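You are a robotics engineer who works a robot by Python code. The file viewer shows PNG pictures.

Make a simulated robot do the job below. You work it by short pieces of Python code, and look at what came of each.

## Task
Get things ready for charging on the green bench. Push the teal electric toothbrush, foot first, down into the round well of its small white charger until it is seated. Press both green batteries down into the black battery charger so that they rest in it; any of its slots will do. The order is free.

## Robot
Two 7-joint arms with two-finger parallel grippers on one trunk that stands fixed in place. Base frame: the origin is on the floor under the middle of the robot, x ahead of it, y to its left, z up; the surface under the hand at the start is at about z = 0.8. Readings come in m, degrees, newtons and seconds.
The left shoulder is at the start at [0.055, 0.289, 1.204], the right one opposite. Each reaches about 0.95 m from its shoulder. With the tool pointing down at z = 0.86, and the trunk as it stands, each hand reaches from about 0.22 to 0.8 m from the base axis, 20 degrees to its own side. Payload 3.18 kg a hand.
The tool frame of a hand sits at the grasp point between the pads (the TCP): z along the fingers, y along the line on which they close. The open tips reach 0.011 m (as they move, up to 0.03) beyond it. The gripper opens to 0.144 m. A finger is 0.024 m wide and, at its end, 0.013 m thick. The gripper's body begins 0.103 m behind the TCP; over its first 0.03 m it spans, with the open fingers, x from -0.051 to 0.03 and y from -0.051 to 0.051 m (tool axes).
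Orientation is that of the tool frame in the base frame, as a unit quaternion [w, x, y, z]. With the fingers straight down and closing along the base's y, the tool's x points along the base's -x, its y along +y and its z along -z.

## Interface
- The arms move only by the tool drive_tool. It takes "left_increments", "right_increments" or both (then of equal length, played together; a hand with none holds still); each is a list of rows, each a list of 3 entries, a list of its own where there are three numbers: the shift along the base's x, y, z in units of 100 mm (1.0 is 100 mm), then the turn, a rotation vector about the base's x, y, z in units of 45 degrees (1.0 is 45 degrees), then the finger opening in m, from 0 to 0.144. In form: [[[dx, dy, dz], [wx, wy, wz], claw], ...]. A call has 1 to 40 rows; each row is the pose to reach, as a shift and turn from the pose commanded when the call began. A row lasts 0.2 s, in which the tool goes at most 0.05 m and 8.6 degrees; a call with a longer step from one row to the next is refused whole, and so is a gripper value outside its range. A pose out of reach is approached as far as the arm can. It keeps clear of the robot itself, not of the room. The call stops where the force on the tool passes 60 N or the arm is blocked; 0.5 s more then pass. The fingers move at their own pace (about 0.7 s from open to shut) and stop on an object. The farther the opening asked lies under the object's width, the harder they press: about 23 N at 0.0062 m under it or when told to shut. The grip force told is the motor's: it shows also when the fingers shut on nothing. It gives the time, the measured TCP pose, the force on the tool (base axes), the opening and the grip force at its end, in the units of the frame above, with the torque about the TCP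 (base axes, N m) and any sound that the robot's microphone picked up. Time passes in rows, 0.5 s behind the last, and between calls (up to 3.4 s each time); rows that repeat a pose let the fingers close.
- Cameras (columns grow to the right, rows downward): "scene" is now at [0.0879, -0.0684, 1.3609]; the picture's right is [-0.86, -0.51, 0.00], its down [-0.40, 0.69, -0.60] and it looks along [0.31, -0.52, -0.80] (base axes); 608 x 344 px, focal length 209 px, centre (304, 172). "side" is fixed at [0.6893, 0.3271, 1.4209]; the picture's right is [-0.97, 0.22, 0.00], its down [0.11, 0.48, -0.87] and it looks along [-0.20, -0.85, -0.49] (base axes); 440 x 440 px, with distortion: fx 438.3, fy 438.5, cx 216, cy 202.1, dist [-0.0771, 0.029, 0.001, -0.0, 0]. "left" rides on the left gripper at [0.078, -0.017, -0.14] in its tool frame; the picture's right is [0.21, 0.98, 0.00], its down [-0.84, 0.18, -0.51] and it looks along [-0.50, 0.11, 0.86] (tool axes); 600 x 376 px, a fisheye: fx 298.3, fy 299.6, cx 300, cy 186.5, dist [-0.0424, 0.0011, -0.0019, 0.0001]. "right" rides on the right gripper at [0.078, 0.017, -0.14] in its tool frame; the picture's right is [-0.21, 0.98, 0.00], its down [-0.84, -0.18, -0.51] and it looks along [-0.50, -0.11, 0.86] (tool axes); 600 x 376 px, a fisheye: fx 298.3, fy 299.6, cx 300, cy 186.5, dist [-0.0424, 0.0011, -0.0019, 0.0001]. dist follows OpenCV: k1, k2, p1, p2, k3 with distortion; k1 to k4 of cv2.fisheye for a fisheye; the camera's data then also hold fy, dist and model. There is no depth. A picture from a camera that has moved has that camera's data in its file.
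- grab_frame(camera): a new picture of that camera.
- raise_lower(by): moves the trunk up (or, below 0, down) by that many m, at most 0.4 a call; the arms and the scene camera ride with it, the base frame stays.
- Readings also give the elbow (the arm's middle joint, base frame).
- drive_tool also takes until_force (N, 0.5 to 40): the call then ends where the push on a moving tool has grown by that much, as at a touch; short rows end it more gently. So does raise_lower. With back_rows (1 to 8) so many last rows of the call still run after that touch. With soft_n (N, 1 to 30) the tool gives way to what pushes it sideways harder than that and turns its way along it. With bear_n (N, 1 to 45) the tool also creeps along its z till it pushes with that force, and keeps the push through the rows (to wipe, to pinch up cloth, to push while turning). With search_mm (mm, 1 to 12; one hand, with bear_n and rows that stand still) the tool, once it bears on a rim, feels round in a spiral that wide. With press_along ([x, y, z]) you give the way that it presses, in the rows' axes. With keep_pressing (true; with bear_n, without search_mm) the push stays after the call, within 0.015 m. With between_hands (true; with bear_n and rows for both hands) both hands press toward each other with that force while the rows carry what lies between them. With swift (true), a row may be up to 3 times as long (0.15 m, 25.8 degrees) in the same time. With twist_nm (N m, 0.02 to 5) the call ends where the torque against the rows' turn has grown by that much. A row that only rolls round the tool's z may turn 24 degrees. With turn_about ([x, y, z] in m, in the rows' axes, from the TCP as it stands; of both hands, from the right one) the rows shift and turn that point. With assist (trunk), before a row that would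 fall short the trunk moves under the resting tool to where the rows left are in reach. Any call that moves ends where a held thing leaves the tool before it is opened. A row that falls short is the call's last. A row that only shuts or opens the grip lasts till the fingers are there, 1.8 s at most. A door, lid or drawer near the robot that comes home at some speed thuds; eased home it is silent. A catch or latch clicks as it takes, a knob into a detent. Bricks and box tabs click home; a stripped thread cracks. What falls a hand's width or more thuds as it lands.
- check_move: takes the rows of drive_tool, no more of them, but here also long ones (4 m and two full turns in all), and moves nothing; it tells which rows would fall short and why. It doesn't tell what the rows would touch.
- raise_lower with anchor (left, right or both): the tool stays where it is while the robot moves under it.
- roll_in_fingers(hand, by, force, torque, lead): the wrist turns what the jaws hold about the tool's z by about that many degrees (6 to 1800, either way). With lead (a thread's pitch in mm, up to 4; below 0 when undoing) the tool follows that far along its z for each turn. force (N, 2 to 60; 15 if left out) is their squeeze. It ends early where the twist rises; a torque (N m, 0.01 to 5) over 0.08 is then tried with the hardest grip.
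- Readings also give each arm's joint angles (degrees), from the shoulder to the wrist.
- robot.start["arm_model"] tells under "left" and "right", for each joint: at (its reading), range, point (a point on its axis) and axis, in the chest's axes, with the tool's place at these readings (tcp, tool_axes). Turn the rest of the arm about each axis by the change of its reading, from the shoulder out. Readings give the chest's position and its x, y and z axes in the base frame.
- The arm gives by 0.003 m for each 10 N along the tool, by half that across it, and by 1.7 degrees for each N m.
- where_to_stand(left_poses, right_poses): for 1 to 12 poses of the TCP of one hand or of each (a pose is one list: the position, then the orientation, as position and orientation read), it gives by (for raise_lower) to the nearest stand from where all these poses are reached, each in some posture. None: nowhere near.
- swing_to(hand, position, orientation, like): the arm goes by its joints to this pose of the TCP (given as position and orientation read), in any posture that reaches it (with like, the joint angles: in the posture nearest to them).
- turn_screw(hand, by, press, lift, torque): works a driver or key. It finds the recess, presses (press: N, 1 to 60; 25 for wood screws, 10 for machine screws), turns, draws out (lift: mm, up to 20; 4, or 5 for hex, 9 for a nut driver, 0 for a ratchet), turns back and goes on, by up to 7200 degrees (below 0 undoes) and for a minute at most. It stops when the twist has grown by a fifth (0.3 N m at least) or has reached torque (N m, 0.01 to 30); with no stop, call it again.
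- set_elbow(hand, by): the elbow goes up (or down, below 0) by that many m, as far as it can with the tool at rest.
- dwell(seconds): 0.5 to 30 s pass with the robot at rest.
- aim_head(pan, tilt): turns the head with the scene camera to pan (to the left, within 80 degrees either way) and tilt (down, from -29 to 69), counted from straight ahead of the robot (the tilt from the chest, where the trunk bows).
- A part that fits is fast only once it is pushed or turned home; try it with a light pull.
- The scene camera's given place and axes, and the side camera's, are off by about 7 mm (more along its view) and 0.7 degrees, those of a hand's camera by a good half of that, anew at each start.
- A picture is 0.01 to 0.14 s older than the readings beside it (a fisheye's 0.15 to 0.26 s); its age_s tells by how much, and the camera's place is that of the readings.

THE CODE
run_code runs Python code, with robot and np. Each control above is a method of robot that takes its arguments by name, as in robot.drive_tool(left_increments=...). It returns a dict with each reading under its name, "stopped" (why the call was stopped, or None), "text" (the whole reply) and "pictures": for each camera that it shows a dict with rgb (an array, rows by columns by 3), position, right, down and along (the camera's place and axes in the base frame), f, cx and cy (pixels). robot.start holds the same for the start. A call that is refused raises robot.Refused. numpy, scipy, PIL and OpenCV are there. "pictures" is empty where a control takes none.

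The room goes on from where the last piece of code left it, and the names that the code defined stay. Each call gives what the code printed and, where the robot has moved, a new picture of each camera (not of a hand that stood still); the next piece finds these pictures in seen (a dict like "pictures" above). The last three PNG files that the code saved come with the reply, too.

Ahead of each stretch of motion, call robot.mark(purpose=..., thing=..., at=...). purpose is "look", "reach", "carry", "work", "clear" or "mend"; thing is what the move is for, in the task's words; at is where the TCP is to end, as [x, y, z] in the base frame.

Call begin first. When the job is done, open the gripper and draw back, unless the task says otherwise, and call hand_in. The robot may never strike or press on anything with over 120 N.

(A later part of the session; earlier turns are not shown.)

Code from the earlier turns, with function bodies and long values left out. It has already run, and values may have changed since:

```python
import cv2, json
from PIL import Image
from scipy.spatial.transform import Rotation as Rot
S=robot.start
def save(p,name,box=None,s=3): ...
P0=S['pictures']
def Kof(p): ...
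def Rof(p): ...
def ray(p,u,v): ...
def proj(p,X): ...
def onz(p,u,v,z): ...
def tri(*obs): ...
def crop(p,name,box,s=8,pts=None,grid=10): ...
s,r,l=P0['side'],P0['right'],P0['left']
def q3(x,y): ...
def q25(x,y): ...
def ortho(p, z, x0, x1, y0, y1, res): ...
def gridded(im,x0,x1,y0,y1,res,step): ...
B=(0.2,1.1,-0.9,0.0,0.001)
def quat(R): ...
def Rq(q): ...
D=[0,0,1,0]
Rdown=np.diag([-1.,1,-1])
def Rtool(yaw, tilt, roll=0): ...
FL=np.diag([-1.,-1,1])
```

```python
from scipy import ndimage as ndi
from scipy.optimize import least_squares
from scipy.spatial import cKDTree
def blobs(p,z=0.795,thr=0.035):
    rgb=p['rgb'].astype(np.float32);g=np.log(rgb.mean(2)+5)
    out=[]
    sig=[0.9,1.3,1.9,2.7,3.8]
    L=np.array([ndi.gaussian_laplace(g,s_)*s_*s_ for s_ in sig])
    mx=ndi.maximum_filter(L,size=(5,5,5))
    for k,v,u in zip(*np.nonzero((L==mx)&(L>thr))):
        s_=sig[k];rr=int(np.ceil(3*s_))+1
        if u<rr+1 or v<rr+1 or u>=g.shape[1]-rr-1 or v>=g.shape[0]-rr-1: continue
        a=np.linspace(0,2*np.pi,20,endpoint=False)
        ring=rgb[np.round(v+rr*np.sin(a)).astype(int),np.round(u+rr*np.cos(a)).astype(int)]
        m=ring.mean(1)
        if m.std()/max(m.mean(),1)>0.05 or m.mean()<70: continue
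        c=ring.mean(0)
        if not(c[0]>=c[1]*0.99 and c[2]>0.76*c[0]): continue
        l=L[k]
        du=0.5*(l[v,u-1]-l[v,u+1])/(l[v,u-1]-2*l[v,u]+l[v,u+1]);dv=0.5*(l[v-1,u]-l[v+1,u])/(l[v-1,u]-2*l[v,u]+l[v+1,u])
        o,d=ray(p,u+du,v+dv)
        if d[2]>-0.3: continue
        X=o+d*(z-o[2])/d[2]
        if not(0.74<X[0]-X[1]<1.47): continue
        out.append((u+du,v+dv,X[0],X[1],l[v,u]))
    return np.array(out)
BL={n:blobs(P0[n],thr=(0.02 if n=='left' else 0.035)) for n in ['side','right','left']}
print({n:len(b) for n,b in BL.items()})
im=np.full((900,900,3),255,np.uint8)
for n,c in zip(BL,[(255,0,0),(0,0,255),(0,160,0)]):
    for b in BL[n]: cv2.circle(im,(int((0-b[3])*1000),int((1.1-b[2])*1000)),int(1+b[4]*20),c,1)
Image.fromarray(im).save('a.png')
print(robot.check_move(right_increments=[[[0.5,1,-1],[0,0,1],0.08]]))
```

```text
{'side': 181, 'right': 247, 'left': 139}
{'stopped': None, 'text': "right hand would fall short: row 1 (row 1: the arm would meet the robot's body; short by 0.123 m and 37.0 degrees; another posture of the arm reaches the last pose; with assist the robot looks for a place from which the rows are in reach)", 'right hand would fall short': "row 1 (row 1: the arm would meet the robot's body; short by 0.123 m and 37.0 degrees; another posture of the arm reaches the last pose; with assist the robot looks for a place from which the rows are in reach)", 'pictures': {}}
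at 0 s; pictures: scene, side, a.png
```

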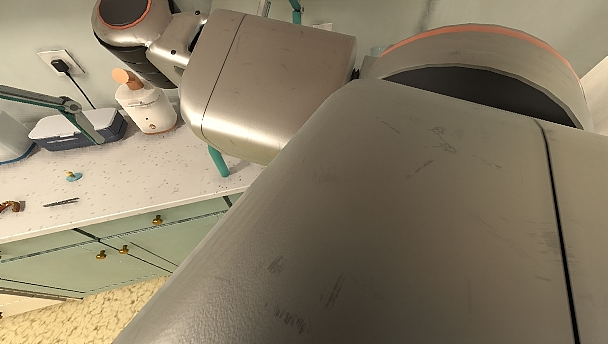

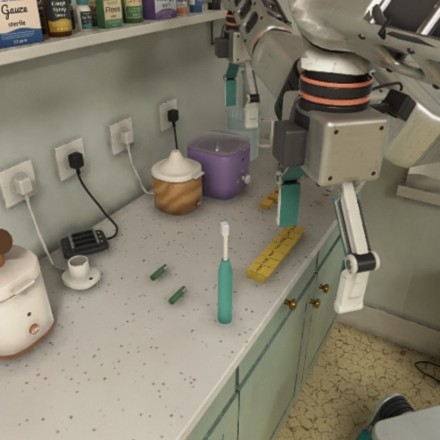

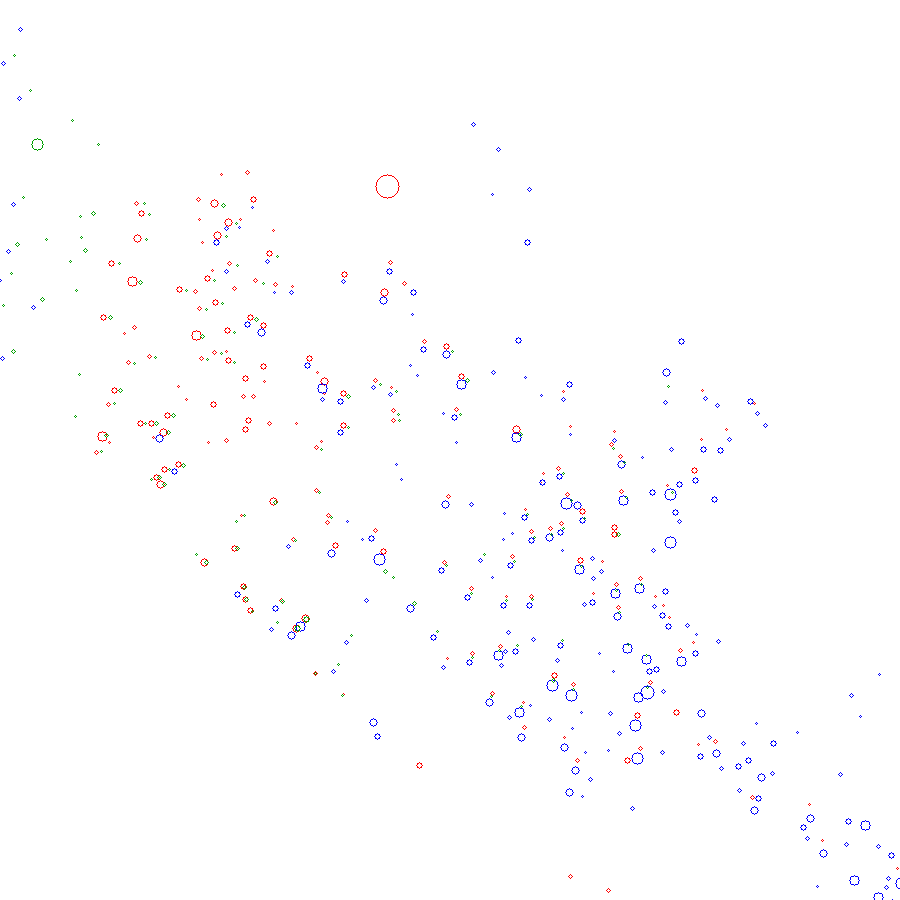

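```python
CAL={'side':np.zeros(6),'right':np.zeros(6),'left':np.zeros(6),'scene':np.zeros(6),'z':0.795}
VIEWS=[]
def corr(p,e):
    q=dict(p);R=Rof(p);U,_,Vt=np.linalg.svd(R);R=U@Vt
    q['position']=np.array(p['position'])+R@e[:3]
    R2=R@Rot.from_rotvec(e[3:]).as_matrix()
    q['right'],q['down'],q['along']=R2.T
    return q
def C(v): return corr(v['p'],CAL[v['cam']]+v['e'])
def addview(cam,p,thr=None):
    b=blobs(corr(p,CAL[cam]),CAL['z'],thr or (0.02 if cam=='left' else 0.035))
    I=dict(p);I['position']=np.zeros(3);I['right'],I['down'],I['along']=np.eye(3)
    d=np.array([ray(I,u,v)[1] for u,v in b[:,:2]])
    v=dict(cam=cam,p=p,b=b,d=d,e=np.zeros(6));VIEWS.append(v);return v
def ground(v,e,z,idx=None):
    q=corr(v['p'],e);d=(v['d'] if idx is None else v['d'][idx])@Rof(q).T
    t=(z-q['position'][2])/d[:,2]
    return (q['position']+d*t[:,None])[:,:2],t/v['p']['f']/np.abs(d[:,2])**.5
def match(a,b,rad,tol):
    A,_=ground(a,CAL[a['cam']]+a['e'],CAL['z']);Bq,_=ground(b,CAL[b['cam']]+b['e'],CAL['z'])
    T=cKDTree(Bq);pr=[(i,j) for i in range(len(A)) for j in T.query_ball_point(A[i],rad)]
    if len(pr)<5: return np.zeros((0,2),int)
    pr=np.array(pr);dd=Bq[pr[:,1]]-A[pr[:,0]]
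    if rad<=tol: return pr
    cnt=np.array([(np.linalg.norm(dd-x,axis=1)<tol).sum() for x in dd])
    k=np.linalg.norm(dd-dd[cnt.argmax()],axis=1)<tol
    return pr[k] if k.sum()>=6 else pr[:0]
cams=['side','right','left','scene']
EXTRA=[]
def BA(sched=((0.015,0.003),(0.0025,0.0025),(0.002,0.002)),verbose=True):
    for rad,tol in sched:
        M=[(i,j,match(VIEWS[i],VIEWS[j],rad,tol)) for i in range(len(VIEWS)) for j in range(i)]
        M=[m for m in M if len(m[2])>=5]
        x0=np.r_[np.concatenate([CAL[c] for c in cams]),CAL['z'],np.concatenate([v['e'] for v in VIEWS])]
        def f(x,rob=True):
            E={c:x[6*k:6*k+6] for k,c in enumerate(cams)};z=x[24];ve=x[25:].reshape(-1,6)
            G=[ground(v,E[v['cam']]+ve[k],z) for k,v in enumerate(VIEWS)]
            res=[]
            for i,j,m in M:
                sg=0.35*np.hypot(G[i][1][m[:,0]],G[j][1][m[:,1]])
                r_=((G[i][0][m[:,0]]-G[j][0][m[:,1]])/sg[:,None]).ravel()
                res.append(np.sign(r_)*np.sqrt(np.log1p(r_**2)) if rob else r_)
            if not rob: return res
            for c in cams:
                k=1 if c in('side','scene') else .55
                res.append(E[c]/np.r_[.004*k,.004*k,.006*k,[np.radians(.45*k)]*3])
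            res.append((ve/np.r_[[.0003]*3,[np.radians(.08)]*3]).ravel())
            for g_ in EXTRA: res.append(np.atleast_1d(g_(E,z)))
            return np.concatenate(res)
        so=least_squares(f,x0,x_scale=1e-3,max_nfev=25);x=so.x
        for k,c in enumerate(cams): CAL[c]=x[6*k:6*k+6]
        CAL['z']=x[24]
        for k,v in enumerate(VIEWS): v['e']=x[25+6*k:31+6*k]
    sd=np.sqrt(np.diag(np.linalg.inv(so.jac.T@so.jac)))
    if verbose:
        print([(i,j,len(m),round(float(np.median(np.abs(r_))),2)) for (i,j,m),r_ in zip(M,f(x,False))][-14:])
        for k,c in enumerate(cams[:3]): print(c,CAL[c][:3]*1000,np.degrees(CAL[c][3:]),'sd',np.round(sd[6*k:6*k+3]*1000,1))
        print('z',CAL['z'],sd[24])
vs=addview('side',P0['side']);vr=addview('right',P0['right']);vl=addview('left',P0['left'])
BA()
s,r,l=C(vs),C(vr),C(vl)
print('head',tri((s,*q3(674,688)),(r,*q25(1273,398)),(l,*q25(185,277))))
print('neck',tri((s,224.8,259),(r,488,138),(l,*q25(263,240))))
print('well',tri((s,77.5,260.3),(r,364.8,262),(l,*q25(184,499))))
print('b1',tri((s,*q3(476,817)),(r,*q25(913,445))))
print('b2',tri((s,*q3(532,885)),(r,*q25(1020,390)),(l,*q25(277,282))))
print('led',tri((s,90.4,278.2),(r,371.8,241.1)))
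for a,b in [((98,232),(286.8,251)),((99.8,236),(296.3,248)),((101.3,240.5),(306,244.8))]: print('bled',tri((s,*a),(r,*b)))
for a,b in [((92.5,228.5),(284.5,259.5)),((98.8,242.3),(314.5,250)),((68.3,233),(297,277.3)),((72.5,247),(324.5,268.3))]: print('rail',tri((s,*a),(r,*b)))
```

```text
[(1, 0, 85, 0.22), (2, 0, 87, 0.16), (2, 1, 67, 0.24)]
side [0.8888 1.1514 6.0414] [0.2335 0.3272 0.481 ] sd [2.4 2.3 3.7]
right [-0.6186  0.4451  4.3419] [-0.2658 -0.0305  0.2406] sd [2.1 1.7 2.2]
left [ 1.4886  0.6425 -4.7514] [ 0.1889  0.1403 -0.1957] sd [1.8 1.6 2.1]
z 0.7995342495861614 0.003202944275991935
head (array([ 0.5272, -0.2944,  1.0058]), [1.1, 0.2, 1.1])
neck (array([ 0.5266, -0.2884,  0.9436]), [1.1, 0.4, 1.1])
well (array([ 0.8038, -0.4799,  0.8505]), [0.5, 0.4, 0.6])
b1 (array([ 0.6345, -0.4574,  0.8055]), [0.4, 0.4])
b2 (array([ 0.6055, -0.373 ,  0.8057]), [0.8, 0.4, 0.7])
led (array([ 0.7814, -0.4576,  0.8157]), [0.1, 0.1])
bled (array([ 0.7639, -0.6347,  0.8193]), [0.4, 0.4])
bled (array([ 0.7593, -0.6136,  0.8201]), [0.1, 0.1])
bled (array([ 0.7557, -0.5926,  0.8198]), [0.3, 0.3])
rail (array([ 0.7772, -0.6423,  0.8281]), [1.7, 1.7])
rail (array([ 0.7624, -0.576 ,  0.8287]), [2.2, 2.2])
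rail (array([ 0.8343, -0.6287,  0.8317]), [1.0, 1.0])
rail (array([ 0.8213, -0.5656,  0.8304]), [0.3, 0.3])
at 0 s; pictures: none, as the robot has not moved
```

```python
Z=CAL['z']
def hd(p,u,v,c):
    o,d=ray(p,u,v);n=np.array([-d[1],d[0]]);n/=np.linalg.norm(n);t=((c-o[:2])@d[:2])/(d[:2]@d[:2]);return (c-o[:2])@n,(o+d*t)[2]
obs=[(s,217.4,280),(s,232,280),(s,217.4,312),(s,231.4,312),(r,460,108.3),(r,452,121.6),(r,478,120.3),(r,470,134.5)]
so=least_squares(lambda x:[abs(hd(*o,x[:2])[0])-x[2] for o in obs],[.527,-.289,.014]);print(so.x,so.fun);TB=so.x[:2]
print([hd(s,224.8,v,TB)[1] for v in (222,235,259,271,319)])
for uv,rad in [((460.5,126.5),.016),((448,116),.014)]:
    o,d=ray(r,*uv);t=np.arange(.3,.7,.0001);X=o+d*t[:,None];i=np.argmax(np.linalg.norm(X[:,:2]-TB,axis=1)<rad);print(X[i],np.degrees(np.arctan2(*(X[i,:2]-TB)[::-1])))
w1=onz(r,*q25(520,577),Z);w2=onz(r,*q25(990,777),Z);print('wall',w1,w2,w1[0]-w1[1],w2[0]-w2[1])
e1=onz(s,*q3(530,1315),Z);e2=onz(s,*q3(1005,660),Z);print('edge',e1,e2)
for z in (1.15,1.2,1.25,1.3):
    a=onz(s,*q3(0,195),z);b=onz(s,*q3(630,62),z);print(z,a,b,a[0]-a[1],b[0]-b[1])
o,d=ray(s,*q3(637,62));t=(1.48-(o[0]-o[1]))/(d[0]-d[1]);print('bracket',o+d*t)
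print('plugs',tri((s,*q3(228,482)),(r,*q25(660,822))),tri((s,*q3(68,555)),(l,*q25(68,650))))
AM=S['arm_model']
def fk(q,st,hand='right'):
    m=AM[hand];R=np.eye(3);t=np.zeros(3);pts=[];ax=[]
    for i in range(7):
        p=np.array(m['point'][i]);a=np.array(m['axis'][i]);pts.append(R@p+t);ax.append(R@a)
        Ri=Rot.from_rotvec(a/np.linalg.norm(a)*np.radians(q[i]-m['at'][i])).as_matrix()
        t=t+R@(p-Ri@p);R=R@Ri
    Rc=np.array(st['chest axes']).T;pc=np.array(st['chest position'])
    return Rc@(R@np.array(m['tcp'])+t)+pc,Rc@R@np.array(m['tool_axes']).T,np.array(pts)@Rc.T+pc,np.array(ax)@Rc.T
print(fk(S['right_joint angles'],S)[:3])
ST=S
CMD={'p':np.array(S['right_position']),'R':Rq(S['right_orientation'])}
def row(p,R,g): return [list((np.array(p)-CMD['p'])*10),list(Rot.from_matrix(R@CMD['R'].T).as_rotvec()/np.radians(45)),float(g)]
for yaw in (0,30,50,70,90):
    for t in (40,55,70):
        R=Rtool(yaw,t);g=np.r_[TB,0.90];pre=g-0.10*R[:,2]
        print(yaw,t,robot.check_move(right_increments=[row(pre,R,.07),row(g,R,.07)])['text'][:260])
```

```text
[ 0.5264 -0.2895  0.0134] [-0.      0.0002  0.0002  0.0001 -0.0001  0.0007 -0.0002 -0.0009]
[np.float64(1.0220235078295372), np.float64(0.9955460326352095), np.float64(0.9440889203382175), np.float64(0.9169995216561223), np.float64(0.7981249870059121)]
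[ 0.5287 -0.3053  0.8864] -81.41974184696754
[ 0.5285 -0.3033  0.8368] -81.04656780244906
wall [ 0.6945 -0.7926  0.7995] [ 1.0886 -0.3983  0.7995] 1.4870943297272168 1.4868486516504011
edge [ 0.6576 -0.0654  0.7995] [ 0.1465 -0.5745  0.7995]
1.15 [ 1.0122 -1.1166  1.15  ] [ 0.1765 -1.9444  1.15  ] 2.1287393923193223 2.120927659103984
1.2 [ 0.9513 -0.847   1.2   ] [ 0.2722 -1.5197  1.2   ] 1.798264037101211 1.7919157128908798
1.25 [ 0.8905 -0.5773  1.25  ] [ 0.3679 -1.095   1.25  ] 1.4677886818830999 1.462903766677776
1.3 [ 0.8296 -0.3077  1.3   ] [ 0.4636 -0.6703  1.3   ] 1.1373133266649889 1.1338918204646724
bracket [ 0.3531 -1.1269  1.246 ]
plugs (array([ 0.7903, -0.6789,  0.9943]), [4.2, 4.2]) (array([ 0.8991, -0.5728,  0.9997]), [0.0, 0.0])
(array([ 0.4318, -0.5334,  1.1367]), array([[-1.    , -0.001 , -0.0007],
       [-0.001 ,  1.    , -0.0007],
       [ 0.0007, -0.0007, -1.    ]]), array([[ 0.0558, -0.2162,  1.2036],
       [ 0.0558, -0.2891,  1.2036],
       [ 0.1612, -0.2621,  1.2129],
       [ 0.4131, -0.2266,  1.248 ],
       [ 0.44  , -0.3238,  1.2965],
       [ 0.432 , -0.5332,  1.3877],
       [ 0.432 , -0.5332,  1.3328]]))
0 40 right hand would fall short: row 1, 2 (row 1: the arm would meet the robot's body; short by 0.291 m and 39.0 degrees; another posture of the arm reaches the last pose; with assist the robot looks for a place from which the rows are in reach)
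0 55 right hand would fall short: row 1, 2 (row 1: the arm would meet the robot's body; short by 0.281 m and 51.0 degrees; another posture of the arm reaches the last pose; with assist the robot looks for a place from which the rows are in reach)
0 70 right hand would fall short: row 1, 2 (row 1: the arm would meet the robot's body; short by 0.315 m and 69.0 degrees; another posture of the arm reaches the last pose; with assist the robot looks for a place from which the rows are in reach)
30 40 right hand would fall short: row 1, 2 (row 1: the arm would meet the robot's body; short by 0.245 m and 45.0 degrees; another posture of the arm reaches the last pose; with assist the robot looks for a place from which the rows are in reach)
30 55 right hand would fall short: row 1, 2 (row 1: the arm would meet the robot's body; short by 0.247 m and 56.0 degrees; another posture of the arm reaches the last pose; with assist the robot looks for a place from which the rows are in reach)
30 70 right hand would fall short: row 1, 2 (row 1: the arm would meet the robot's body; short by 0.26 m and 69.0 degrees; another posture of the arm reaches the last pose; with assist the robot looks for a place from which the rows are in reach)
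50 40 right hand would fall short: row 1, 2 (row 1: the arm would meet the robot's body; short by 0.236 m and 58.0 degrees; another posture of the arm reaches the last pose; with assist the robot looks for a place from which the rows are in reach)
50 55 right hand would fall short: row 1, 2 (row 1: the arm would meet the robot's body; short by 0.228 m and 65.0 degrees; another posture of the arm reaches the last pose; with assist the robot looks for a place from which the rows are in reach)
50 70 right hand would fall short: row 1, 2 (row 1: the arm would meet the robot's body; short by 0.241 m and 75.0 degrees; another posture of the arm reaches the last pose; with assist the robot looks for a place from which the rows are in reach)
70 40 right hand would fall short: row 1, 2 (row 1: the arm would meet the robot's body; short by 0.227 m and 71.0 degrees; another posture of the arm reaches the last pose; with assist the robot looks for a place from which the rows are in reach)
70 55 right hand would fall short: row 1, 2 (row 1: the arm would meet the robot's body; short by 0.219 m and 75.0 degrees; another posture of the arm reaches the last pose; with assist the robot looks for a place from which the rows are in reach)
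70 70 right hand would fall short: row 1, 2 (row 1: the arm would meet the robot's body; short by 0.218 m and 79.0 degrees; another posture of the arm reaches the last pose; with assist the robot looks for a place from which the rows are in reach)
90 40 right hand would fall short: row 1, 2 (row 1: the arm would meet the robot's body; short by 0.229 m and 86.0 degrees; another posture of the arm reaches the last pose; with assist the robot looks for a place from which the rows are in reach)
90 55 right hand would fall short: row 1, 2 (row 1: the arm would meet the robot's body; short by 0.222 m and 87.0 degrees; another posture of the arm reaches the last pose; with assist the robot looks for a place from which the rows are in reach)
90 70 right hand would fall short: row 1, 2 (row 1: the arm would meet the robot's body; short by 0.199 m and 81.0 degrees; another posture of the arm reaches the last pose; with assist the robot looks for a place from which the rows are in reach)
at 0 s; pictures: scene, side
```

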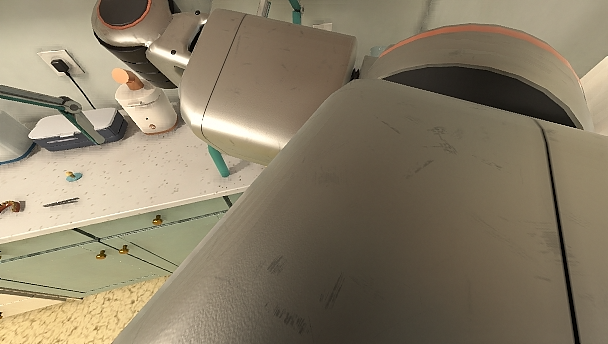

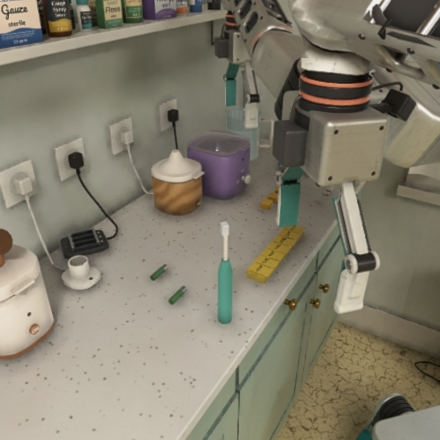

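```python
RNG=np.array(AM['right']['range'])
def swivel(pts):
    sh,el,wr=pts[1],pts[3],pts[5];n=wr-sh;n/=np.linalg.norm(n)
    dn=np.array([0,0,-1.]);dn=dn-n*(dn@n);dn/=np.linalg.norm(dn);out=np.cross(dn,n)
    e=el-sh;return np.degrees(np.arctan2(e@out,e@dn))   # 0 down, +90 outward(right), -90 inward
def wrap(a): return (a+180)%360-180
def ik(p,R,sw,q0,st,n=60):
    q=np.array(q0,float)
    for it in range(n):
        P,Rr,pts,ax=fk(q,st)
        s0=swivel(pts)
        e=np.r_[p-P,.25*Rot.from_matrix(R@Rr.T).as_rotvec(),.1*np.radians(wrap(sw-s0))]
        if np.linalg.norm(e)<1e-4: break
        J=np.zeros((7,7))
        for i in range(7):
            J[:3,i]=np.cross(ax[i],P-pts[i]);J[3:6,i]=.25*ax[i]
            if i<4:
                p2=pts.copy();p2[i+1:]+=1e-4*np.cross(ax[i],pts[i+1:]-pts[i]);J[6,i]=.1*np.radians(wrap(swivel(p2)-s0))/1e-4
        dq=np.degrees(J.T@np.linalg.solve(J@J.T+1e-5*np.eye(7),e));m=np.abs(dq).max()
        q+=dq*min(1,20/m)
    return wrap(q),np.linalg.norm(e),pts
def margin(q): return np.min(np.r_[q-RNG[:,0],RNG[:,1]-q])
q0=np.array(S['right_joint angles']);P_,R_,pts,_=fk(q0,S);sw0=swivel(pts);print(sw0)
for dirn in (1,-1):
    q=q0
    for sw in sw0+dirn*np.arange(15,230,15):
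        q,e,pts=ik(P_,R_,sw,q,S);print(round(wrap(sw)),np.round(q),round(margin(q)),np.round(pts[3],3),round(e,4))
for t in (-.15,-.284):
    pass
for t in (12,14,16,18):
    R=Rtool(12,t);print(t,robot.where_to_stand(right_poses=[[0.80,-0.60,0.825]+quat(R),[0.80,-0.60,0.86]+quat(R)])['text'])
```

```text
-76.36532410657675
-61 [  87.   -9.   54.  103.  -13. -170.  -13.] -6 [ 0.42  -0.258  1.194] 0.0363
-46 [  80.   -2.   44.  102.   -8. -169.  -16.] -5 [ 0.418 -0.297  1.155] 0.1067
-31 [  76.    5.   33.  101.   -4. -168.  -17.] -4 [ 0.411 -0.34   1.133] 0.179
-16 [  74.   13.   23.  100.    1. -167.  -17.] -3 [ 0.401 -0.381  1.128] 0.2509
-1 [  75.   19.   12.   98.    5. -167.  -17.] -3 [ 0.392 -0.415  1.137] 0.3205
14 [  78.   24.    1.   97.    8. -166.  -16.] -2 [ 0.385 -0.441  1.157] 0.3873
29 [  83.   28.  -11.   96.   11. -166.  -16.] -2 [ 0.381 -0.454  1.184] 0.4513
44 [  88.   29.  -24.   94.   11. -165.  -16.] -1 [ 0.381 -0.456  1.214] 0.5129
59 [  94.   28.  -36.   91.   10. -165.  -19.] -1 [ 0.383 -0.446  1.244] 0.5738
74 [ 100.   25.  -48.   86.    7. -164.  -22.] 0 [ 0.388 -0.423  1.273] 0.6363
89 [ 105.   20.  -62.   77.    5. -164.  -26.] 0 [ 0.395 -0.385  1.301] 0.7015
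104 [ 107.   11.  -72.   62.    5. -162.  -29.] 2 [ 0.402 -0.331  1.314] 0.7475
119 [107.  14. -70.  60.  82. 163.  42.] 1 [ 0.4   -0.348  1.311] 0.6371
134 [178.  43. 174. 103. 161. -87.  30.] -27 [ 0.104 -0.539  1.466] 0.0
149 [175.  32. 166. 103. 170. -77.  16.] -19 [ 0.119 -0.487  1.504] 0.0
-91 [108. -18.  79. 103.  26. 127.  46.] 5 [ 0.396 -0.207  1.309] 0.0
-106 [119. -19.  92. 103.  27. 110.  60.] 4 [ 0.369 -0.202  1.37 ] 0.0
-121 [131. -17. 106. 103.  24.  96.  73.] 6 [ 0.336 -0.212  1.426] 0.0
-136 [142. -13. 118. 103.  18.  85.  86.] 10 [ 0.296 -0.236  1.473] 0.0
-151 [151.  -6. 130. 103.   8.  76. 100.] 17 [ 0.255 -0.273  1.51 ] 0.0
-166 [159.   2. 140. 103.  -5.  70. 115.] 7 [ 0.214 -0.32   1.532] 0.0
179 [166.  11. 149. 103. -20.  68. 130.] -2 [ 0.175 -0.374  1.538] 0.0
164 [171.  21. 158. 103. -37.  71. 143.] -11 [ 0.143 -0.431  1.529] 0.0
149 [175.  32. 166. 103. -54.  77. 153.] -19 [ 0.119 -0.487  1.504] 0.0
134 [178.  43. 174. 103. -70.  87. 160.] -27 [ 0.104 -0.539  1.466] 0.0
119 [ 178.   54. -176.  103.  -85.   99.  163.] -29 [ 0.1   -0.583  1.416] 0.0
104 [ 174.   65. -163.  103. -101.  113.  162.] -16 [ 0.106 -0.616  1.359] 0.0
89 [ 157.   75. -137.  103. -120.  131.  156.] 10 [ 0.123 -0.636  1.298] 0.0
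74 [ 108.   79.  -79.  103. -147.  156.  140.] 8 [ 0.15  -0.641  1.237] 0.0001
59 [  72.   73.  -34.  103. -180. -176.  116.] -16 [ 0.179 -0.633  1.188] 0.0533
12 by: None
14 by: None
16 by: -0.2
18 by: -0.2
at 0 s; pictures: scene, side
```

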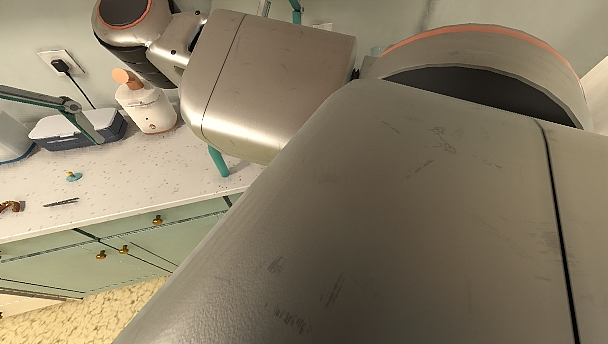

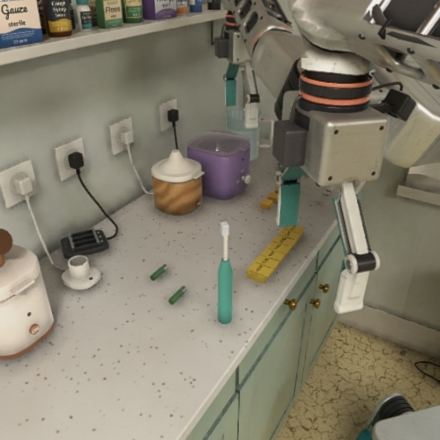

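```python
SL={'chest position':[0.105,0,1.004],'chest axes':Rot.from_euler('y',15,degrees=True).as_matrix().T}
rng=np.random.default_rng(0)
def allik(p,R,sw,st):
    out=[]
    for k in range(10):
        q,e,pts=ik(np.array(p),R,sw,[60,45,-45,80,rng.uniform(-160,160),rng.choice([-1,1])*rng.uniform(40,120),rng.uniform(-160,160)],st)
        if e<1e-3 and not any(np.abs(wrap(q-o[0])).max()<3 for o in out) and q[3]>0: out.append((q,pts))
    return sorted(out,key=lambda o:o[0][5])
def show(name,p,R,st,sws=(50,80,110)):
    for sw in sws:
        o=allik(p,R,sw,st)
        print(name,sw,' | '.join('%s m%d'%(np.round(q).astype(int),margin(q)) for q,_ in o),np.round(o[0][1][3],2) if o else '')
for yaw in (45,70,95):
    R=Rtool(yaw,55);g=np.r_[TB,.90]
    show('pre%d'%yaw,g-.1*R[:,2],R,S);show('grasp%d'%yaw,g,R,S)
show('well',[.804,-.48,.92],Rtool(5,55),SL)
show('bat',[.62,-.41,.81],Rtool(42,22),SL)
show('chg',[.8,-.6,.83],Rtool(12,22),SL)
```

```text
pre45 50 [-13  46  22 130 104 -81  -3] m13 | [ -13   46   22  130 -123   81  131] m13 [ 0.02 -0.56  0.96]
pre45 80 [-32  70  25 130 102 -47 -11] m13 | [ -32   70   25  130 -103   47  144] m13 [ 0.02 -0.64  1.09]
pre45 110 [-156   81  132  130  114  -15  -30] m-89 | [ 24  99 -48 130 114 -15 -30] m13 | [-156   81  132  130  -74   15  142] m-89 | [ 24  99 -48 130 -74  15 142] m13 [ 0.06 -0.65  1.24]
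grasp45 50 [ -1  44   0 123  88 -70  -4] m21 | [  -1   44    0  123 -131   70  138] m21 [ 0.08 -0.54  0.94]
grasp45 80 [  9  69 -24 123  83 -39   0] m21 | [   9   69  -24  123 -117   39  159] m12 [ 0.1  -0.62  1.07]
grasp45 110 [ 103   77 -132  123   54  -10   27] m14 | [ 103   77 -132  123 -131   10 -158] m14 [ 0.16 -0.64  1.2 ]
pre70 50 [   8   51    9  106  132 -100  -24] m31 | [   8   51    9  106 -109  100   94] m37 [ 0.11 -0.58  0.98]
pre70 80 [  9  74 -11 106 141 -71 -45] m22 | [  9  74 -11 106 -78  71  96] m37 [ 0.1  -0.64  1.1 ]
pre70 110 [ 135   80 -156  106  167  -50  -75] m-8 | [ 135   80 -156  106  -39   50   79] m-8 | [-45 100  24 106 -40  50  79] m20 [ 0.13 -0.65  1.23]
grasp70 50 [ 13  46  -5 106 119 -88 -28] m38 | [  13   46   -5  106 -113   88  101] m38 [ 0.14 -0.55  0.96]
grasp70 80 [ 28  68 -38 106 129 -58 -44] m35 | [ 28  68 -38 106 -82  58 105] m38 [ 0.15 -0.62  1.07]
grasp70 110 [  97   72 -123  106  159  -36  -76] m4 | [  97   72 -123  106  -39   36   86] m23 [ 0.19 -0.63  1.2 ]
pre95 50 [  37   50  -16   79  154 -128  -33] m9 | [  37   50  -16   79 -117  128   56] m36 [ 0.22 -0.56  1.02]
pre95 80 [  57   64  -57   79  163 -103  -56] m1 | [ 57  64 -57  79 -81 103  60] m61 [ 0.22 -0.61  1.12]
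pre95 110 [ 100   65 -120   79 -178  -87  -79] m-13 | [ 100   65 -120   79  -49   87   51] m26 [ 0.24 -0.61  1.22]
grasp95 50 [  31   44  -19   86  141 -113  -38] m23 | [  31   44  -19   86 -114  113   67] m50 [ 0.21 -0.54  0.99]
grasp95 80 [ 51  60 -57  86 152 -87 -59] m12 | [ 51  60 -57  86 -79  87  70] m57 [ 0.22 -0.59  1.08]
grasp95 110 [  91   61 -116   86  174  -70  -83] m-9 | [  91   61 -116   86  -45   70   59] m31 [ 0.26 -0.59  1.19]
well 50 [ 68  53 -23  94  78 -84  38] m49 | [  68   53  -23   94 -151   84  170] m2 [ 0.32 -0.57  0.88]
well 80 [100  68 -73  94  83 -60  43] m49 | [ 100   68  -73   94 -129   60 -169] m2 [ 0.29 -0.61  0.99]
well 110 [ 148   61 -139   94   87  -34   46] m8 | [ 148   61 -139   94 -110   34 -152] m8 [ 0.28 -0.6   1.11]
bat 50 [  56   54  -15  107  123 -132   37] m32 | [  56   54  -15  107 -153  132  121] m11 [ 0.29 -0.58  0.85]
bat 80 [ 90  73 -65 107 121 -95  20] m36 | [  90   73  -65  107 -116   95  143] m29 [ 0.26 -0.63  0.98]
bat 110 [ 156   65 -147  107  129  -65    4] m0 | [-24 115  33 107 129 -65   4] m32 | [ 156   65 -147  107  -86   65  148] m0 [ 0.25 -0.61  1.11]
chg 50 [  94   45  -42   43   97 -108   13] m41 | [  94   45  -42   43 -152  108  123] m11 [ 0.4  -0.53  0.97]
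chg 80 [107  50 -81  43 118 -93   9] m41 | [ 107   50  -81   43 -118   93  133] m39 [ 0.38 -0.55  1.01]
chg 110 [ 123   48 -121   43  141  -79    0] m22 | [ 123   48 -121   43  -84   79  135] m26 [ 0.38 -0.54  1.07]
at 0 s; pictures: none, as the robot has not moved
```

```python
def sim(qa,qb,st,n=11):
    A=fk(qa,st)[0];Bq=fk(qb,st)[0];u=(Bq-A)/np.linalg.norm(Bq-A)
    for t in np.linspace(0,1,n):
        P,R,pts,_=fk(qa+(qb-qa)*t,st)
        k=np.clip((P-A)@u,0,np.linalg.norm(Bq-A))
        print('  %.1f'%t,np.round(P,3),'dev %.2f'%np.linalg.norm(P-A-k*u),'wrist',np.round(pts[5],2),'elbow',np.round(pts[3],2))
R=Rtool(75,55);pre=np.r_[TB,.90]-.14*R[:,2]
for q,_ in allik(pre,R,70,S):
    print(np.round(q));sim(q0,q,S)
for yaw in (-10,15,30,45):
    show('wellhi%d'%yaw,[.804,-.48,.97],Rtool(yaw,55),SL,(70,90))
    print(robot.where_to_stand(right_poses=[[.804,-.48,.97]+quat(Rtool(yaw,55)),[.804,-.48,.90]+quat(Rtool(yaw,55))])['text'])
```

```text
[ 12.  69.  -4.  99. 147. -90. -40.]
  0.0 [ 0.432 -0.533  1.137] dev 0.00 wrist [ 0.43 -0.53  1.39] elbow [ 0.41 -0.23  1.25]
  0.1 [ 0.357 -0.643  1.141] dev 0.13 wrist [ 0.42 -0.57  1.37] elbow [ 0.42 -0.28  1.2 ]
  0.2 [ 0.295 -0.743  1.198] dev 0.26 wrist [ 0.41 -0.59  1.36] elbow [ 0.41 -0.33  1.15]
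  0.3 [ 0.268 -0.809  1.302] dev 0.36 wrist [ 0.4  -0.6   1.35] elbow [ 0.4  -0.38  1.1 ]
  0.4 [ 0.298 -0.821  1.425] dev 0.43 wrist [ 0.4  -0.61  1.34] elbow [ 0.36 -0.43  1.06]
  0.5 [ 0.387 -0.771  1.517] dev 0.45 wrist [ 0.41 -0.61  1.33] elbow [ 0.32 -0.47  1.03]
  0.6 [ 0.507 -0.675  1.532] dev 0.43 wrist [ 0.42 -0.6   1.31] elbow [ 0.28 -0.51  1.02]
  0.7 [ 0.611 -0.561  1.452] dev 0.36 wrist [ 0.44 -0.6   1.27] elbow [ 0.23 -0.55  1.01]
  0.8 [ 0.652 -0.463  1.299] dev 0.28 wrist [ 0.45 -0.59  1.23] elbow [ 0.18 -0.58  1.02]
  0.9 [ 0.609 -0.406  1.124] dev 0.17 wrist [ 0.45 -0.59  1.18] elbow [ 0.14 -0.61  1.05]
  1.0 [ 0.497 -0.4    0.98 ] dev 0.00 wrist [ 0.44 -0.6   1.12] elbow [ 0.11 -0.63  1.08]
[ 12.  69.  -4.  99. -86.  90.  86.]
  0.0 [ 0.432 -0.533  1.137] dev 0.00 wrist [ 0.43 -0.53  1.39] elbow [ 0.41 -0.23  1.25]
  0.1 [ 0.324 -0.59   1.141] dev 0.12 wrist [ 0.42 -0.57  1.37] elbow [ 0.42 -0.28  1.2 ]
  0.2 [ 0.229 -0.61   1.186] dev 0.22 wrist [ 0.41 -0.59  1.36] elbow [ 0.41 -0.33  1.15]
  0.3 [ 0.169 -0.593  1.258] dev 0.30 wrist [ 0.4  -0.6   1.35] elbow [ 0.4  -0.38  1.1 ]
  0.4 [ 0.16  -0.547  1.334] dev 0.34 wrist [ 0.4  -0.61  1.34] elbow [ 0.36 -0.43  1.06]
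  0.5 [ 0.201 -0.484  1.387] dev 0.34 wrist [ 0.41 -0.61  1.33] elbow [ 0.32 -0.47  1.03]
  0.6 [ 0.28  -0.419  1.395] dev 0.32 wrist [ 0.42 -0.6   1.31] elbow [ 0.28 -0.51  1.02]
  0.7 [ 0.372 -0.368  1.348] dev 0.27 wrist [ 0.44 -0.6   1.27] elbow [ 0.23 -0.55  1.01]
  0.8 [ 0.452 -0.344  1.25 ] dev 0.22 wrist [ 0.45 -0.59  1.23] elbow [ 0.18 -0.58  1.02]
  0.9 [ 0.497 -0.355  1.119] dev 0.13 wrist [ 0.45 -0.59  1.18] elbow [ 0.14 -0.61  1.05]
  1.0 [ 0.497 -0.4    0.98 ] dev 0.00 wrist [ 0.44 -0.6   1.12] elbow [ 0.11 -0.63  1.08]
wellhi-10 70 [ 95  60 -59  96  75 -85  67] m47 | [  95   60  -58   96 -154   85 -163] m9 [ 0.33 -0.59  0.98]
wellhi-10 90 [125  63 -99  96  79 -70  71] m44 | [ 125   63  -99   96 -140   70 -147] m24 [ 0.31 -0.6   1.06]
by: -0.1
wellhi15 70 [ 96  65 -59  87  99 -68  24] m57 | [  96   65  -59   87 -118   68  166] m5 [ 0.3  -0.61  0.99]
wellhi15 90 [ 129   67 -104   87  107  -51   19] m41 | [ 129   67 -104   87 -100   51  173] m0 [ 0.28 -0.61  1.06]
by: -0.2
wellhi30 70 [100  64 -63  75 121 -70  -3] m43 | [100  64 -63  75 -98  70 138] m33 [ 0.31 -0.6   1.  ]
wellhi30 90 [ 127   65 -104   75  135  -56  -13] m29 | [ 127   65 -104   75  -75   56  137] m34 [ 0.29 -0.61  1.06]
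by: -0.2
wellhi45 70 [105  58 -68  58 141 -83 -24] m22 | [105  58 -68  58 -86  83 109] m56 [ 0.34 -0.58  1.01]
wellhi45 90 [ 123   59 -101   58  158  -73  -34] m6 | [ 123   59 -101   58  -63   73  106] m46 [ 0.33 -0.59  1.06]
by: -0.2
at 0 s; pictures: scene, side
```

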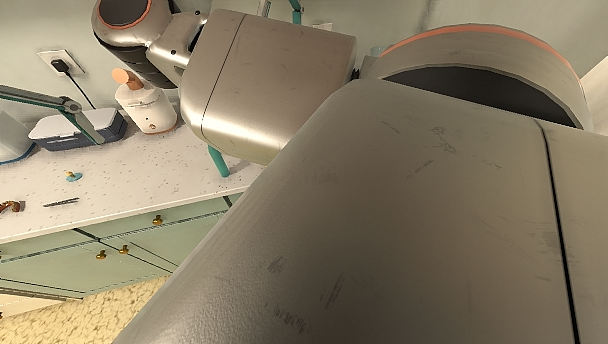

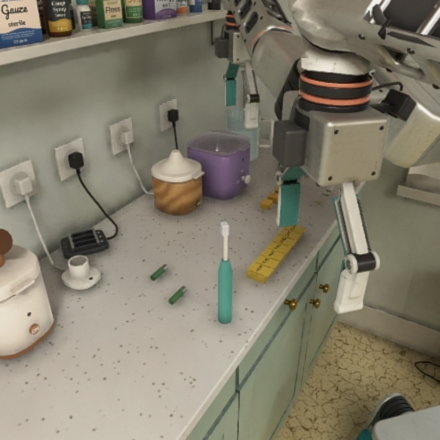

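```python
from scipy.optimize import minimize
def fkb(Q,st):
    m=AM['right'];n=len(Q);R=np.tile(np.eye(3),(n,1,1));t=np.zeros((n,3));pts=[]
    for i in range(7):
        p=np.array(m['point'][i]);a=np.array(m['axis'][i]);a=a/np.linalg.norm(a);pts.append(R@p+t)
        Kx=np.array([[0,-a[2],a[1]],[a[2],0,-a[0]],[-a[1],a[0],0]]);th=np.radians(Q[:,i]-m['at'][i])[:,None,None]
        Ri=np.eye(3)+np.sin(th)*Kx+(1-np.cos(th))*(Kx@Kx)
        t=t+np.einsum('nij,nj->ni',R,p-Ri@p);R=R@Ri
    Rc=np.array(st['chest axes']).T;pc=np.array(st['chest position'])
    return (R@np.array(m['tcp'])+t)@Rc.T+pc,Rc@R@np.array(m['tool_axes']).T,np.stack(pts,1)@Rc.T+pc
def seg(qa,qb,st):
    P,R,pts=fkb(qa+np.linspace(0,1,13)[:,None]*(qb-qa),st)
    L=np.linalg.norm(P[-1]-P[0])+1e-9;u=(P[-1]-P[0])/L;k=np.clip((P-P[0])@u,0,L)
    dev=np.linalg.norm(P-P[0]-k[:,None]*u,axis=1).max();sink=min(P[0,2],P[-1,2])-P[:,2].min()
    ln=np.linalg.norm(np.diff(P,axis=0),axis=1).sum();rot=np.linalg.norm(np.diff(R,axis=0),axis=(1,2)).sum()/2**.5
    w=pts[:,5]
    return ln,rot,dev,sink,(w[:,0]-w[:,1]).max(),P[:,2].min()
RG=Rtool(70,55);G=np.r_[TB,.905];pre=G-.16*RG[:,2]
qe=[q for q,_ in allik(pre,RG,62,S) if q[5]>0][0];print(pre,qe)
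def cost(qm):
    c=0
    for a,b in((q0,qm),(qm,qe)):
        ln,rot,dev,sink,w,zm=seg(a,b,S);c+=ln+.15*rot+50*max(0,dev-.12)**2+200*max(0,sink-.02)**2+50*max(0,w-1.06)**2+100*max(0,.995-zm)**2
    return c+.01*max(0,10-margin(qm))**2
so=minimize(lambda x:cost(x*50),((q0+qe)/2+[0,0,0,0,-60,20,30])/50,method='BFGS');qm=so.x*50
print(so.fun,np.round(qm),seg(q0,qm,S),seg(qm,qe,S),swivel(fk(qm,S)[2]))
sim(q0,qm,S,7);sim(qm,qe,S,7)
```

```text
[ 0.4815 -0.4127  0.9968] [  1.3912  63.9793  13.0635 104.1226 -94.1437  94.9795  92.047 ]
1.2440601059194845 [ 28. -11.  28.  62. -66. 154.  32.] (np.float64(0.29323768397850003), np.float64(2.7576036480272657), np.float64(0.06706240236538162), np.float64(0.0), np.float64(1.0499155416145811), np.float64(1.0457911102644306)) (np.float64(0.15585781395225196), np.float64(2.5357553386898983), np.float64(0.04348413967582979), np.float64(0.0), np.float64(1.0641877832113489), np.float64(0.9967720167609361)) -26.730234420264452
  0.0 [ 0.432 -0.533  1.137] dev 0.00 wrist [ 0.43 -0.53  1.39] elbow [ 0.41 -0.23  1.25]
  0.2 [ 0.393 -0.543  1.118] dev 0.04 wrist [ 0.5  -0.51  1.34] elbow [ 0.42 -0.23  1.18]
  0.3 [ 0.369 -0.544  1.12 ] dev 0.07 wrist [ 0.56 -0.48  1.27] elbow [ 0.4  -0.23  1.11]
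  0.5 [ 0.369 -0.531  1.131] dev 0.06 wrist [ 0.6  -0.45  1.18] elbow [ 0.38 -0.23  1.05]
  0.7 [ 0.393 -0.5    1.131] dev 0.04 wrist [ 0.62 -0.41  1.07] elbow [ 0.35 -0.23  0.99]
  0.8 [ 0.431 -0.448  1.106] dev 0.02 wrist [ 0.61 -0.37  0.95] elbow [ 0.3  -0.23  0.94]
  1.0 [ 0.461 -0.378  1.046] dev 0.00 wrist [ 0.56 -0.33  0.82] elbow [ 0.24 -0.23  0.89]
  0.0 [ 0.461 -0.378  1.046] dev 0.00 wrist [ 0.56 -0.33  0.82] elbow [ 0.24 -0.23  0.89]
  0.2 [ 0.457 -0.388  1.079] dev 0.03 wrist [ 0.53 -0.45  0.85] elbow [ 0.22 -0.31  0.88]
  0.3 [ 0.461 -0.383  1.089] dev 0.04 wrist [ 0.49 -0.54  0.89] elbow [ 0.19 -0.39  0.88]
  0.5 [ 0.468 -0.377  1.077] dev 0.03 wrist [ 0.46 -0.6   0.96] elbow [ 0.16 -0.46  0.9 ]
  0.7 [ 0.475 -0.379  1.051] dev 0.02 wrist [ 0.44 -0.63  1.02] elbow [ 0.13 -0.53  0.93]
  0.8 [ 0.48  -0.393  1.022] dev 0.01 wrist [ 0.42 -0.63  1.09] elbow [ 0.1  -0.58  0.99]
  1.0 [ 0.482 -0.413  0.997] dev 0.00 wrist [ 0.41 -0.61  1.14] elbow [ 0.09 -0.62  1.05]
at 0 s; pictures: none, as the robot has not moved
```

```python
def body(P,R,pts):
    # spheres along arm and hand: centres (n,k,3), radii (k)
    c=[];rad=[]
    for t in (.5,.75,1): c.append(pts[:,1]+t*(pts[:,3]-pts[:,1]));rad.append(.07)
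    for t in (.25,.5,.75,1): c.append(pts[:,3]+t*(pts[:,5]-pts[:,3]));rad.append(.06)
    for o,r_ in (((0,0,-.14),.065),((.078,.017,-.14),.03),((0,.08,-.04),.025),((0,-.08,-.04),.025),((0,.078,0),.016),((0,-.078,0),.016)):
        c.append(P+R@np.array(o));rad.append(r_)
    return np.stack(c,1),np.array(rad)
def cyl(c,xy,r_,top):
    a=np.linalg.norm(c[...,:2]-xy,axis=-1)-r_;b=c[...,2]-top
    return np.hypot(np.maximum(a,0),np.maximum(b,0))+np.minimum(np.maximum(a,b),0)
def clear(Q,st,tb):
    c,rad=body(*fkb(Q,st));w=(c[...,0]-c[...,1])/2**.5
    d={'brush':cyl(c,tb,.015,1.04),'bench':np.hypot(np.maximum(.72/2**.5-w,0),np.maximum(c[...,2]-.8,0)),'wall':1.487/2**.5-w,
       'shelf':np.hypot(np.maximum(1.27/2**.5-w,0),np.maximum(1.25-c[...,2],0)),'purple':cyl(c,np.array([.40,-.86]),.11,.96),'diff':cyl(c,np.array([.55,-.78]),.075,.97),
       'lefthand':np.linalg.norm(c[...,:2]-[.495,-.0265],axis=-1)-.09}
    return {k:round(float((v-rad).min()),5) for k,v in d.items()},min((v-rad).min() for v in d.values())
lin=lambda a,b,n=13:a+np.linspace(0,1,n)[:,None]*(b-a)
res=[]
for sgn in (1,-1):
  qe=[q for q,_ in allik(pre,RG,62,S) if q[5]*sgn>0][0]
  def cost(qm):
    c=0
    for a,b in((q0,qm),(qm,qe)):
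        ln,rot,dev,sink,w,zm=seg(a,b,S);c+=ln+.2*rot+100*max(0,dev-.14)**2+400*max(0,sink-.02)**2+2000*max(0,.06-clear(lin(a,b),S,TB)[1])**2
    return c+.01*max(0,8-margin(qm))**2
  for k in range(3):
    so=minimize(lambda x:cost(x*50),((q0+qe)/2+rng.normal(0,20,7))/50,method='BFGS',options={'maxiter':50});qm=so.x*50
    res.append((so.fun,qm,qe));print(sgn,round(so.fun,2),np.round(qm),np.round(seg(q0,qm,S),2),np.round(seg(qm,qe,S),2),round(swivel(fk(qm,S)[2])))
_,qm,qe=min(res,key=lambda x:x[0]);sim(q0,qm,S,7);sim(qm,qe,S,7);print(clear(lin(q0,qm),S,TB),clear(lin(qm,qe),S,TB))
```

```text
1 1.96 [ 56.  11.  29.  92. -31. 119.  67.] [0.42 2.36 0.13 0.   1.06 1.14] [0.53 2.55 0.13 0.   1.06 1.  ] -18
1 1.74 [ 56. -11.  22. 105. -34. 156.  32.] [0.22 1.48 0.05 0.   0.97 1.14] [0.52 3.38 0.14 0.   1.02 1.  ] -25
1 1.73 [ 55.  12.  13.  65. -47. 156.  61.] [0.31 2.53 0.11 0.   1.12 1.14] [0.37 2.51 0.08 0.   1.14 1.  ] -4
-1 2.28 [ 50. -11.  10. 120.  91.  65.   8.] [0.4  2.33 0.12 0.   0.97 1.14] [0.59 3.78 0.14 0.   1.02 1.  ] -15
-1 2.54 [ 26.  28. -11. 136. 106. 118.   4.] [0.48 2.64 0.17 0.   0.97 1.13] [0.57 3.9  0.15 0.   1.02 1.  ] 30
-1 2.5 [ 71. -12.  14. 115.  84.  90.  23.] [0.36 1.78 0.08 0.   0.97 1.14] [0.73 4.5  0.15 0.   1.02 1.  ] -21
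  0.0 [ 0.432 -0.533  1.137] dev 0.00 wrist [ 0.43 -0.53  1.39] elbow [ 0.41 -0.23  1.25]
  0.2 [ 0.393 -0.567  1.154] dev 0.05 wrist [ 0.47 -0.53  1.39] elbow [ 0.42 -0.25  1.21]
  0.3 [ 0.363 -0.587  1.187] dev 0.10 wrist [ 0.5  -0.52  1.38] elbow [ 0.42 -0.28  1.17]
  0.5 [ 0.349 -0.589  1.228] dev 0.11 wrist [ 0.55 -0.51  1.36] elbow [ 0.41 -0.3   1.13]
  0.7 [ 0.357 -0.573  1.266] dev 0.10 wrist [ 0.59 -0.49  1.31] elbow [ 0.4  -0.32  1.09]
  0.8 [ 0.387 -0.539  1.29 ] dev 0.07 wrist [ 0.63 -0.48  1.25] elbow [ 0.38 -0.35  1.05]
  1.0 [ 0.433 -0.491  1.285] dev 0.00 wrist [ 0.65 -0.47  1.16] elbow [ 0.36 -0.37  1.02]
  0.0 [ 0.433 -0.491  1.285] dev 0.00 wrist [ 0.65 -0.47  1.16] elbow [ 0.36 -0.37  1.02]
  0.2 [ 0.42  -0.457  1.283] dev 0.04 wrist [ 0.6  -0.54  1.13] elbow [ 0.32 -0.42  0.99]
  0.3 [ 0.43  -0.418  1.257] dev 0.06 wrist [ 0.55 -0.58  1.11] elbow [ 0.27 -0.47  0.97]
  0.5 [ 0.451 -0.388  1.205] dev 0.08 wrist [ 0.5  -0.62  1.11] elbow [ 0.21 -0.52  0.97]
  0.7 [ 0.471 -0.378  1.136] dev 0.07 wrist [ 0.46 -0.63  1.12] elbow [ 0.16 -0.56  0.98]
  0.8 [ 0.481 -0.388  1.062] dev 0.04 wrist [ 0.43 -0.62  1.13] elbow [ 0.12 -0.59  1.01]
  1.0 [ 0.482 -0.413  0.997] dev 0.00 wrist [ 0.41 -0.61  1.14] elbow [ 0.09 -0.62  1.05]
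({'brush': 0.05538, 'bench': 0.15018, 'wall': 0.19946, 'shelf': 0.05538, 'purple': 0.20919, 'diff': 0.19598, 'lefthand': 0.05623}, np.float64(0.05538436472557534)) ({'brush': 0.0665, 'bench': 0.09428, 'wall': 0.18701, 'shelf': 0.07726, 'purple': 0.12687, 'diff': 0.11066, 'lefthand': 0.20868}, np.float64(0.06649727228507299))
at 0 s; pictures: none, as the robot has not moved
```

```python
import time
t0=time.time()
for via in ([.50,-.58,1.05],[.56,-.62,1.10],[.45,-.56,.98],[.62,-.55,1.0],[.35,-.62,1.05]):
    for yaw,t in ((-35,45),(0,50),(-35,70),(20,70)):
        Rv=Rtool(yaw,t)
        o=robot.check_move(right_increments=[row(via,Rv,.1),row(pre,RG,.07),row(G,RG,.07)])['text']
        print(via,yaw,t,o[28:130])
print(time.time()-t0)
```

```text
[0.5, -0.58, 1.05] -35 45  row 1, 2, 3 (row 1: the arm would meet the robot's body; short by 0.059 m and 27.0 degrees; another p
[0.5, -0.58, 1.05] 0 50  row 3 (row 3: the arm would meet the robot's body; short by 0.05 m and 0.0 degrees; another posture o
[0.5, -0.58, 1.05] -35 70  row 1, 2, 3 (row 1: the arm would meet the robot's body; short by 0.075 m and 48.0 degrees; another p
[0.5, -0.58, 1.05] 20 70  row 3 (row 3: the arm would meet the robot's body; short by 0.006 m and 0.0 degrees; another posture 
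[0.56, -0.62, 1.1] -35 45  row 2, 3 (row 2: joint 5, 6 at its end (1 is at the shoulder); short by 0.098 m and 44.0 degrees; ano
[0.56, -0.62, 1.1] 0 50  row 3 (row 3: the arm would meet the robot's body; short by 0.05 m and 0.0 degrees; another posture o
[0.56, -0.62, 1.1] -35 70  row 1, 2, 3 (row 1: the arm would meet the robot's body; short by 0.079 m and 38.0 degrees; another p
[0.56, -0.62, 1.1] 20 70  row 3 (row 3: the arm would meet the robot's body; short by 0.006 m and 0.0 degrees; another posture 
[0.45, -0.56, 0.98] -35 45  row 1, 2, 3 (row 1: the arm would meet the robot's body; short by 0.106 m and 37.0 degrees; another p
[0.45, -0.56, 0.98] 0 50  row 3 (row 3: the arm would meet the robot's body; short by 0.01 m and 0.0 degrees; another posture o
[0.45, -0.56, 0.98] -35 70  row 1, 2, 3 (row 1: the arm would meet the robot's body; short by 0.115 m and 56.0 degrees; another p
[0.45, -0.56, 0.98] 20 70  row 3 (row 3: the arm would meet the robot's body; short by 0.006 m and 0.0 degrees; another posture 
[0.62, -0.55, 1.0] -35 45  row 1, 2, 3 (row 1: the arm would meet the robot's body; short by 0.15 m and 36.0 degrees; another po
[0.62, -0.55, 1.0] 0 50  row 1, 2, 3 (row 1: the arm would meet the robot's body; short by 0.097 m and 21.0 degrees; another p
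[0.62, -0.55, 1.0] -35 70  row 1, 2, 3 (row 1: the arm would meet the robot's body; short by 0.171 m and 57.0 degrees; another p
[0.62, -0.55, 1.0] 20 70  row 3 (row 3: the arm would meet the robot's body; short by 0.019 m and 0.0 degrees; another posture 
[0.35, -0.62, 1.05] -35 45  row 3 (row 3: the arm would meet the robot's body; short by 0.05 m and 0.0 degrees; another posture o
[0.35, -0.62, 1.05] 0 50  row 3 (row 3: the arm would meet the robot's body; short by 0.006 m and 0.0 degrees; another posture 
[0.35, -0.62, 1.05] -35 70  row 1, 2, 3 (row 1: joint 4 at its end (1 is at the shoulder); short by 0.052 m and 28.0 degrees; ano
[0.35, -0.62, 1.05] 20 70  row 3 (row 3: the arm would meet the robot's body; short by 0.005 m and 0.0 degrees; another posture 
13.497669219970703
at 0 s; pictures: scene, side
```

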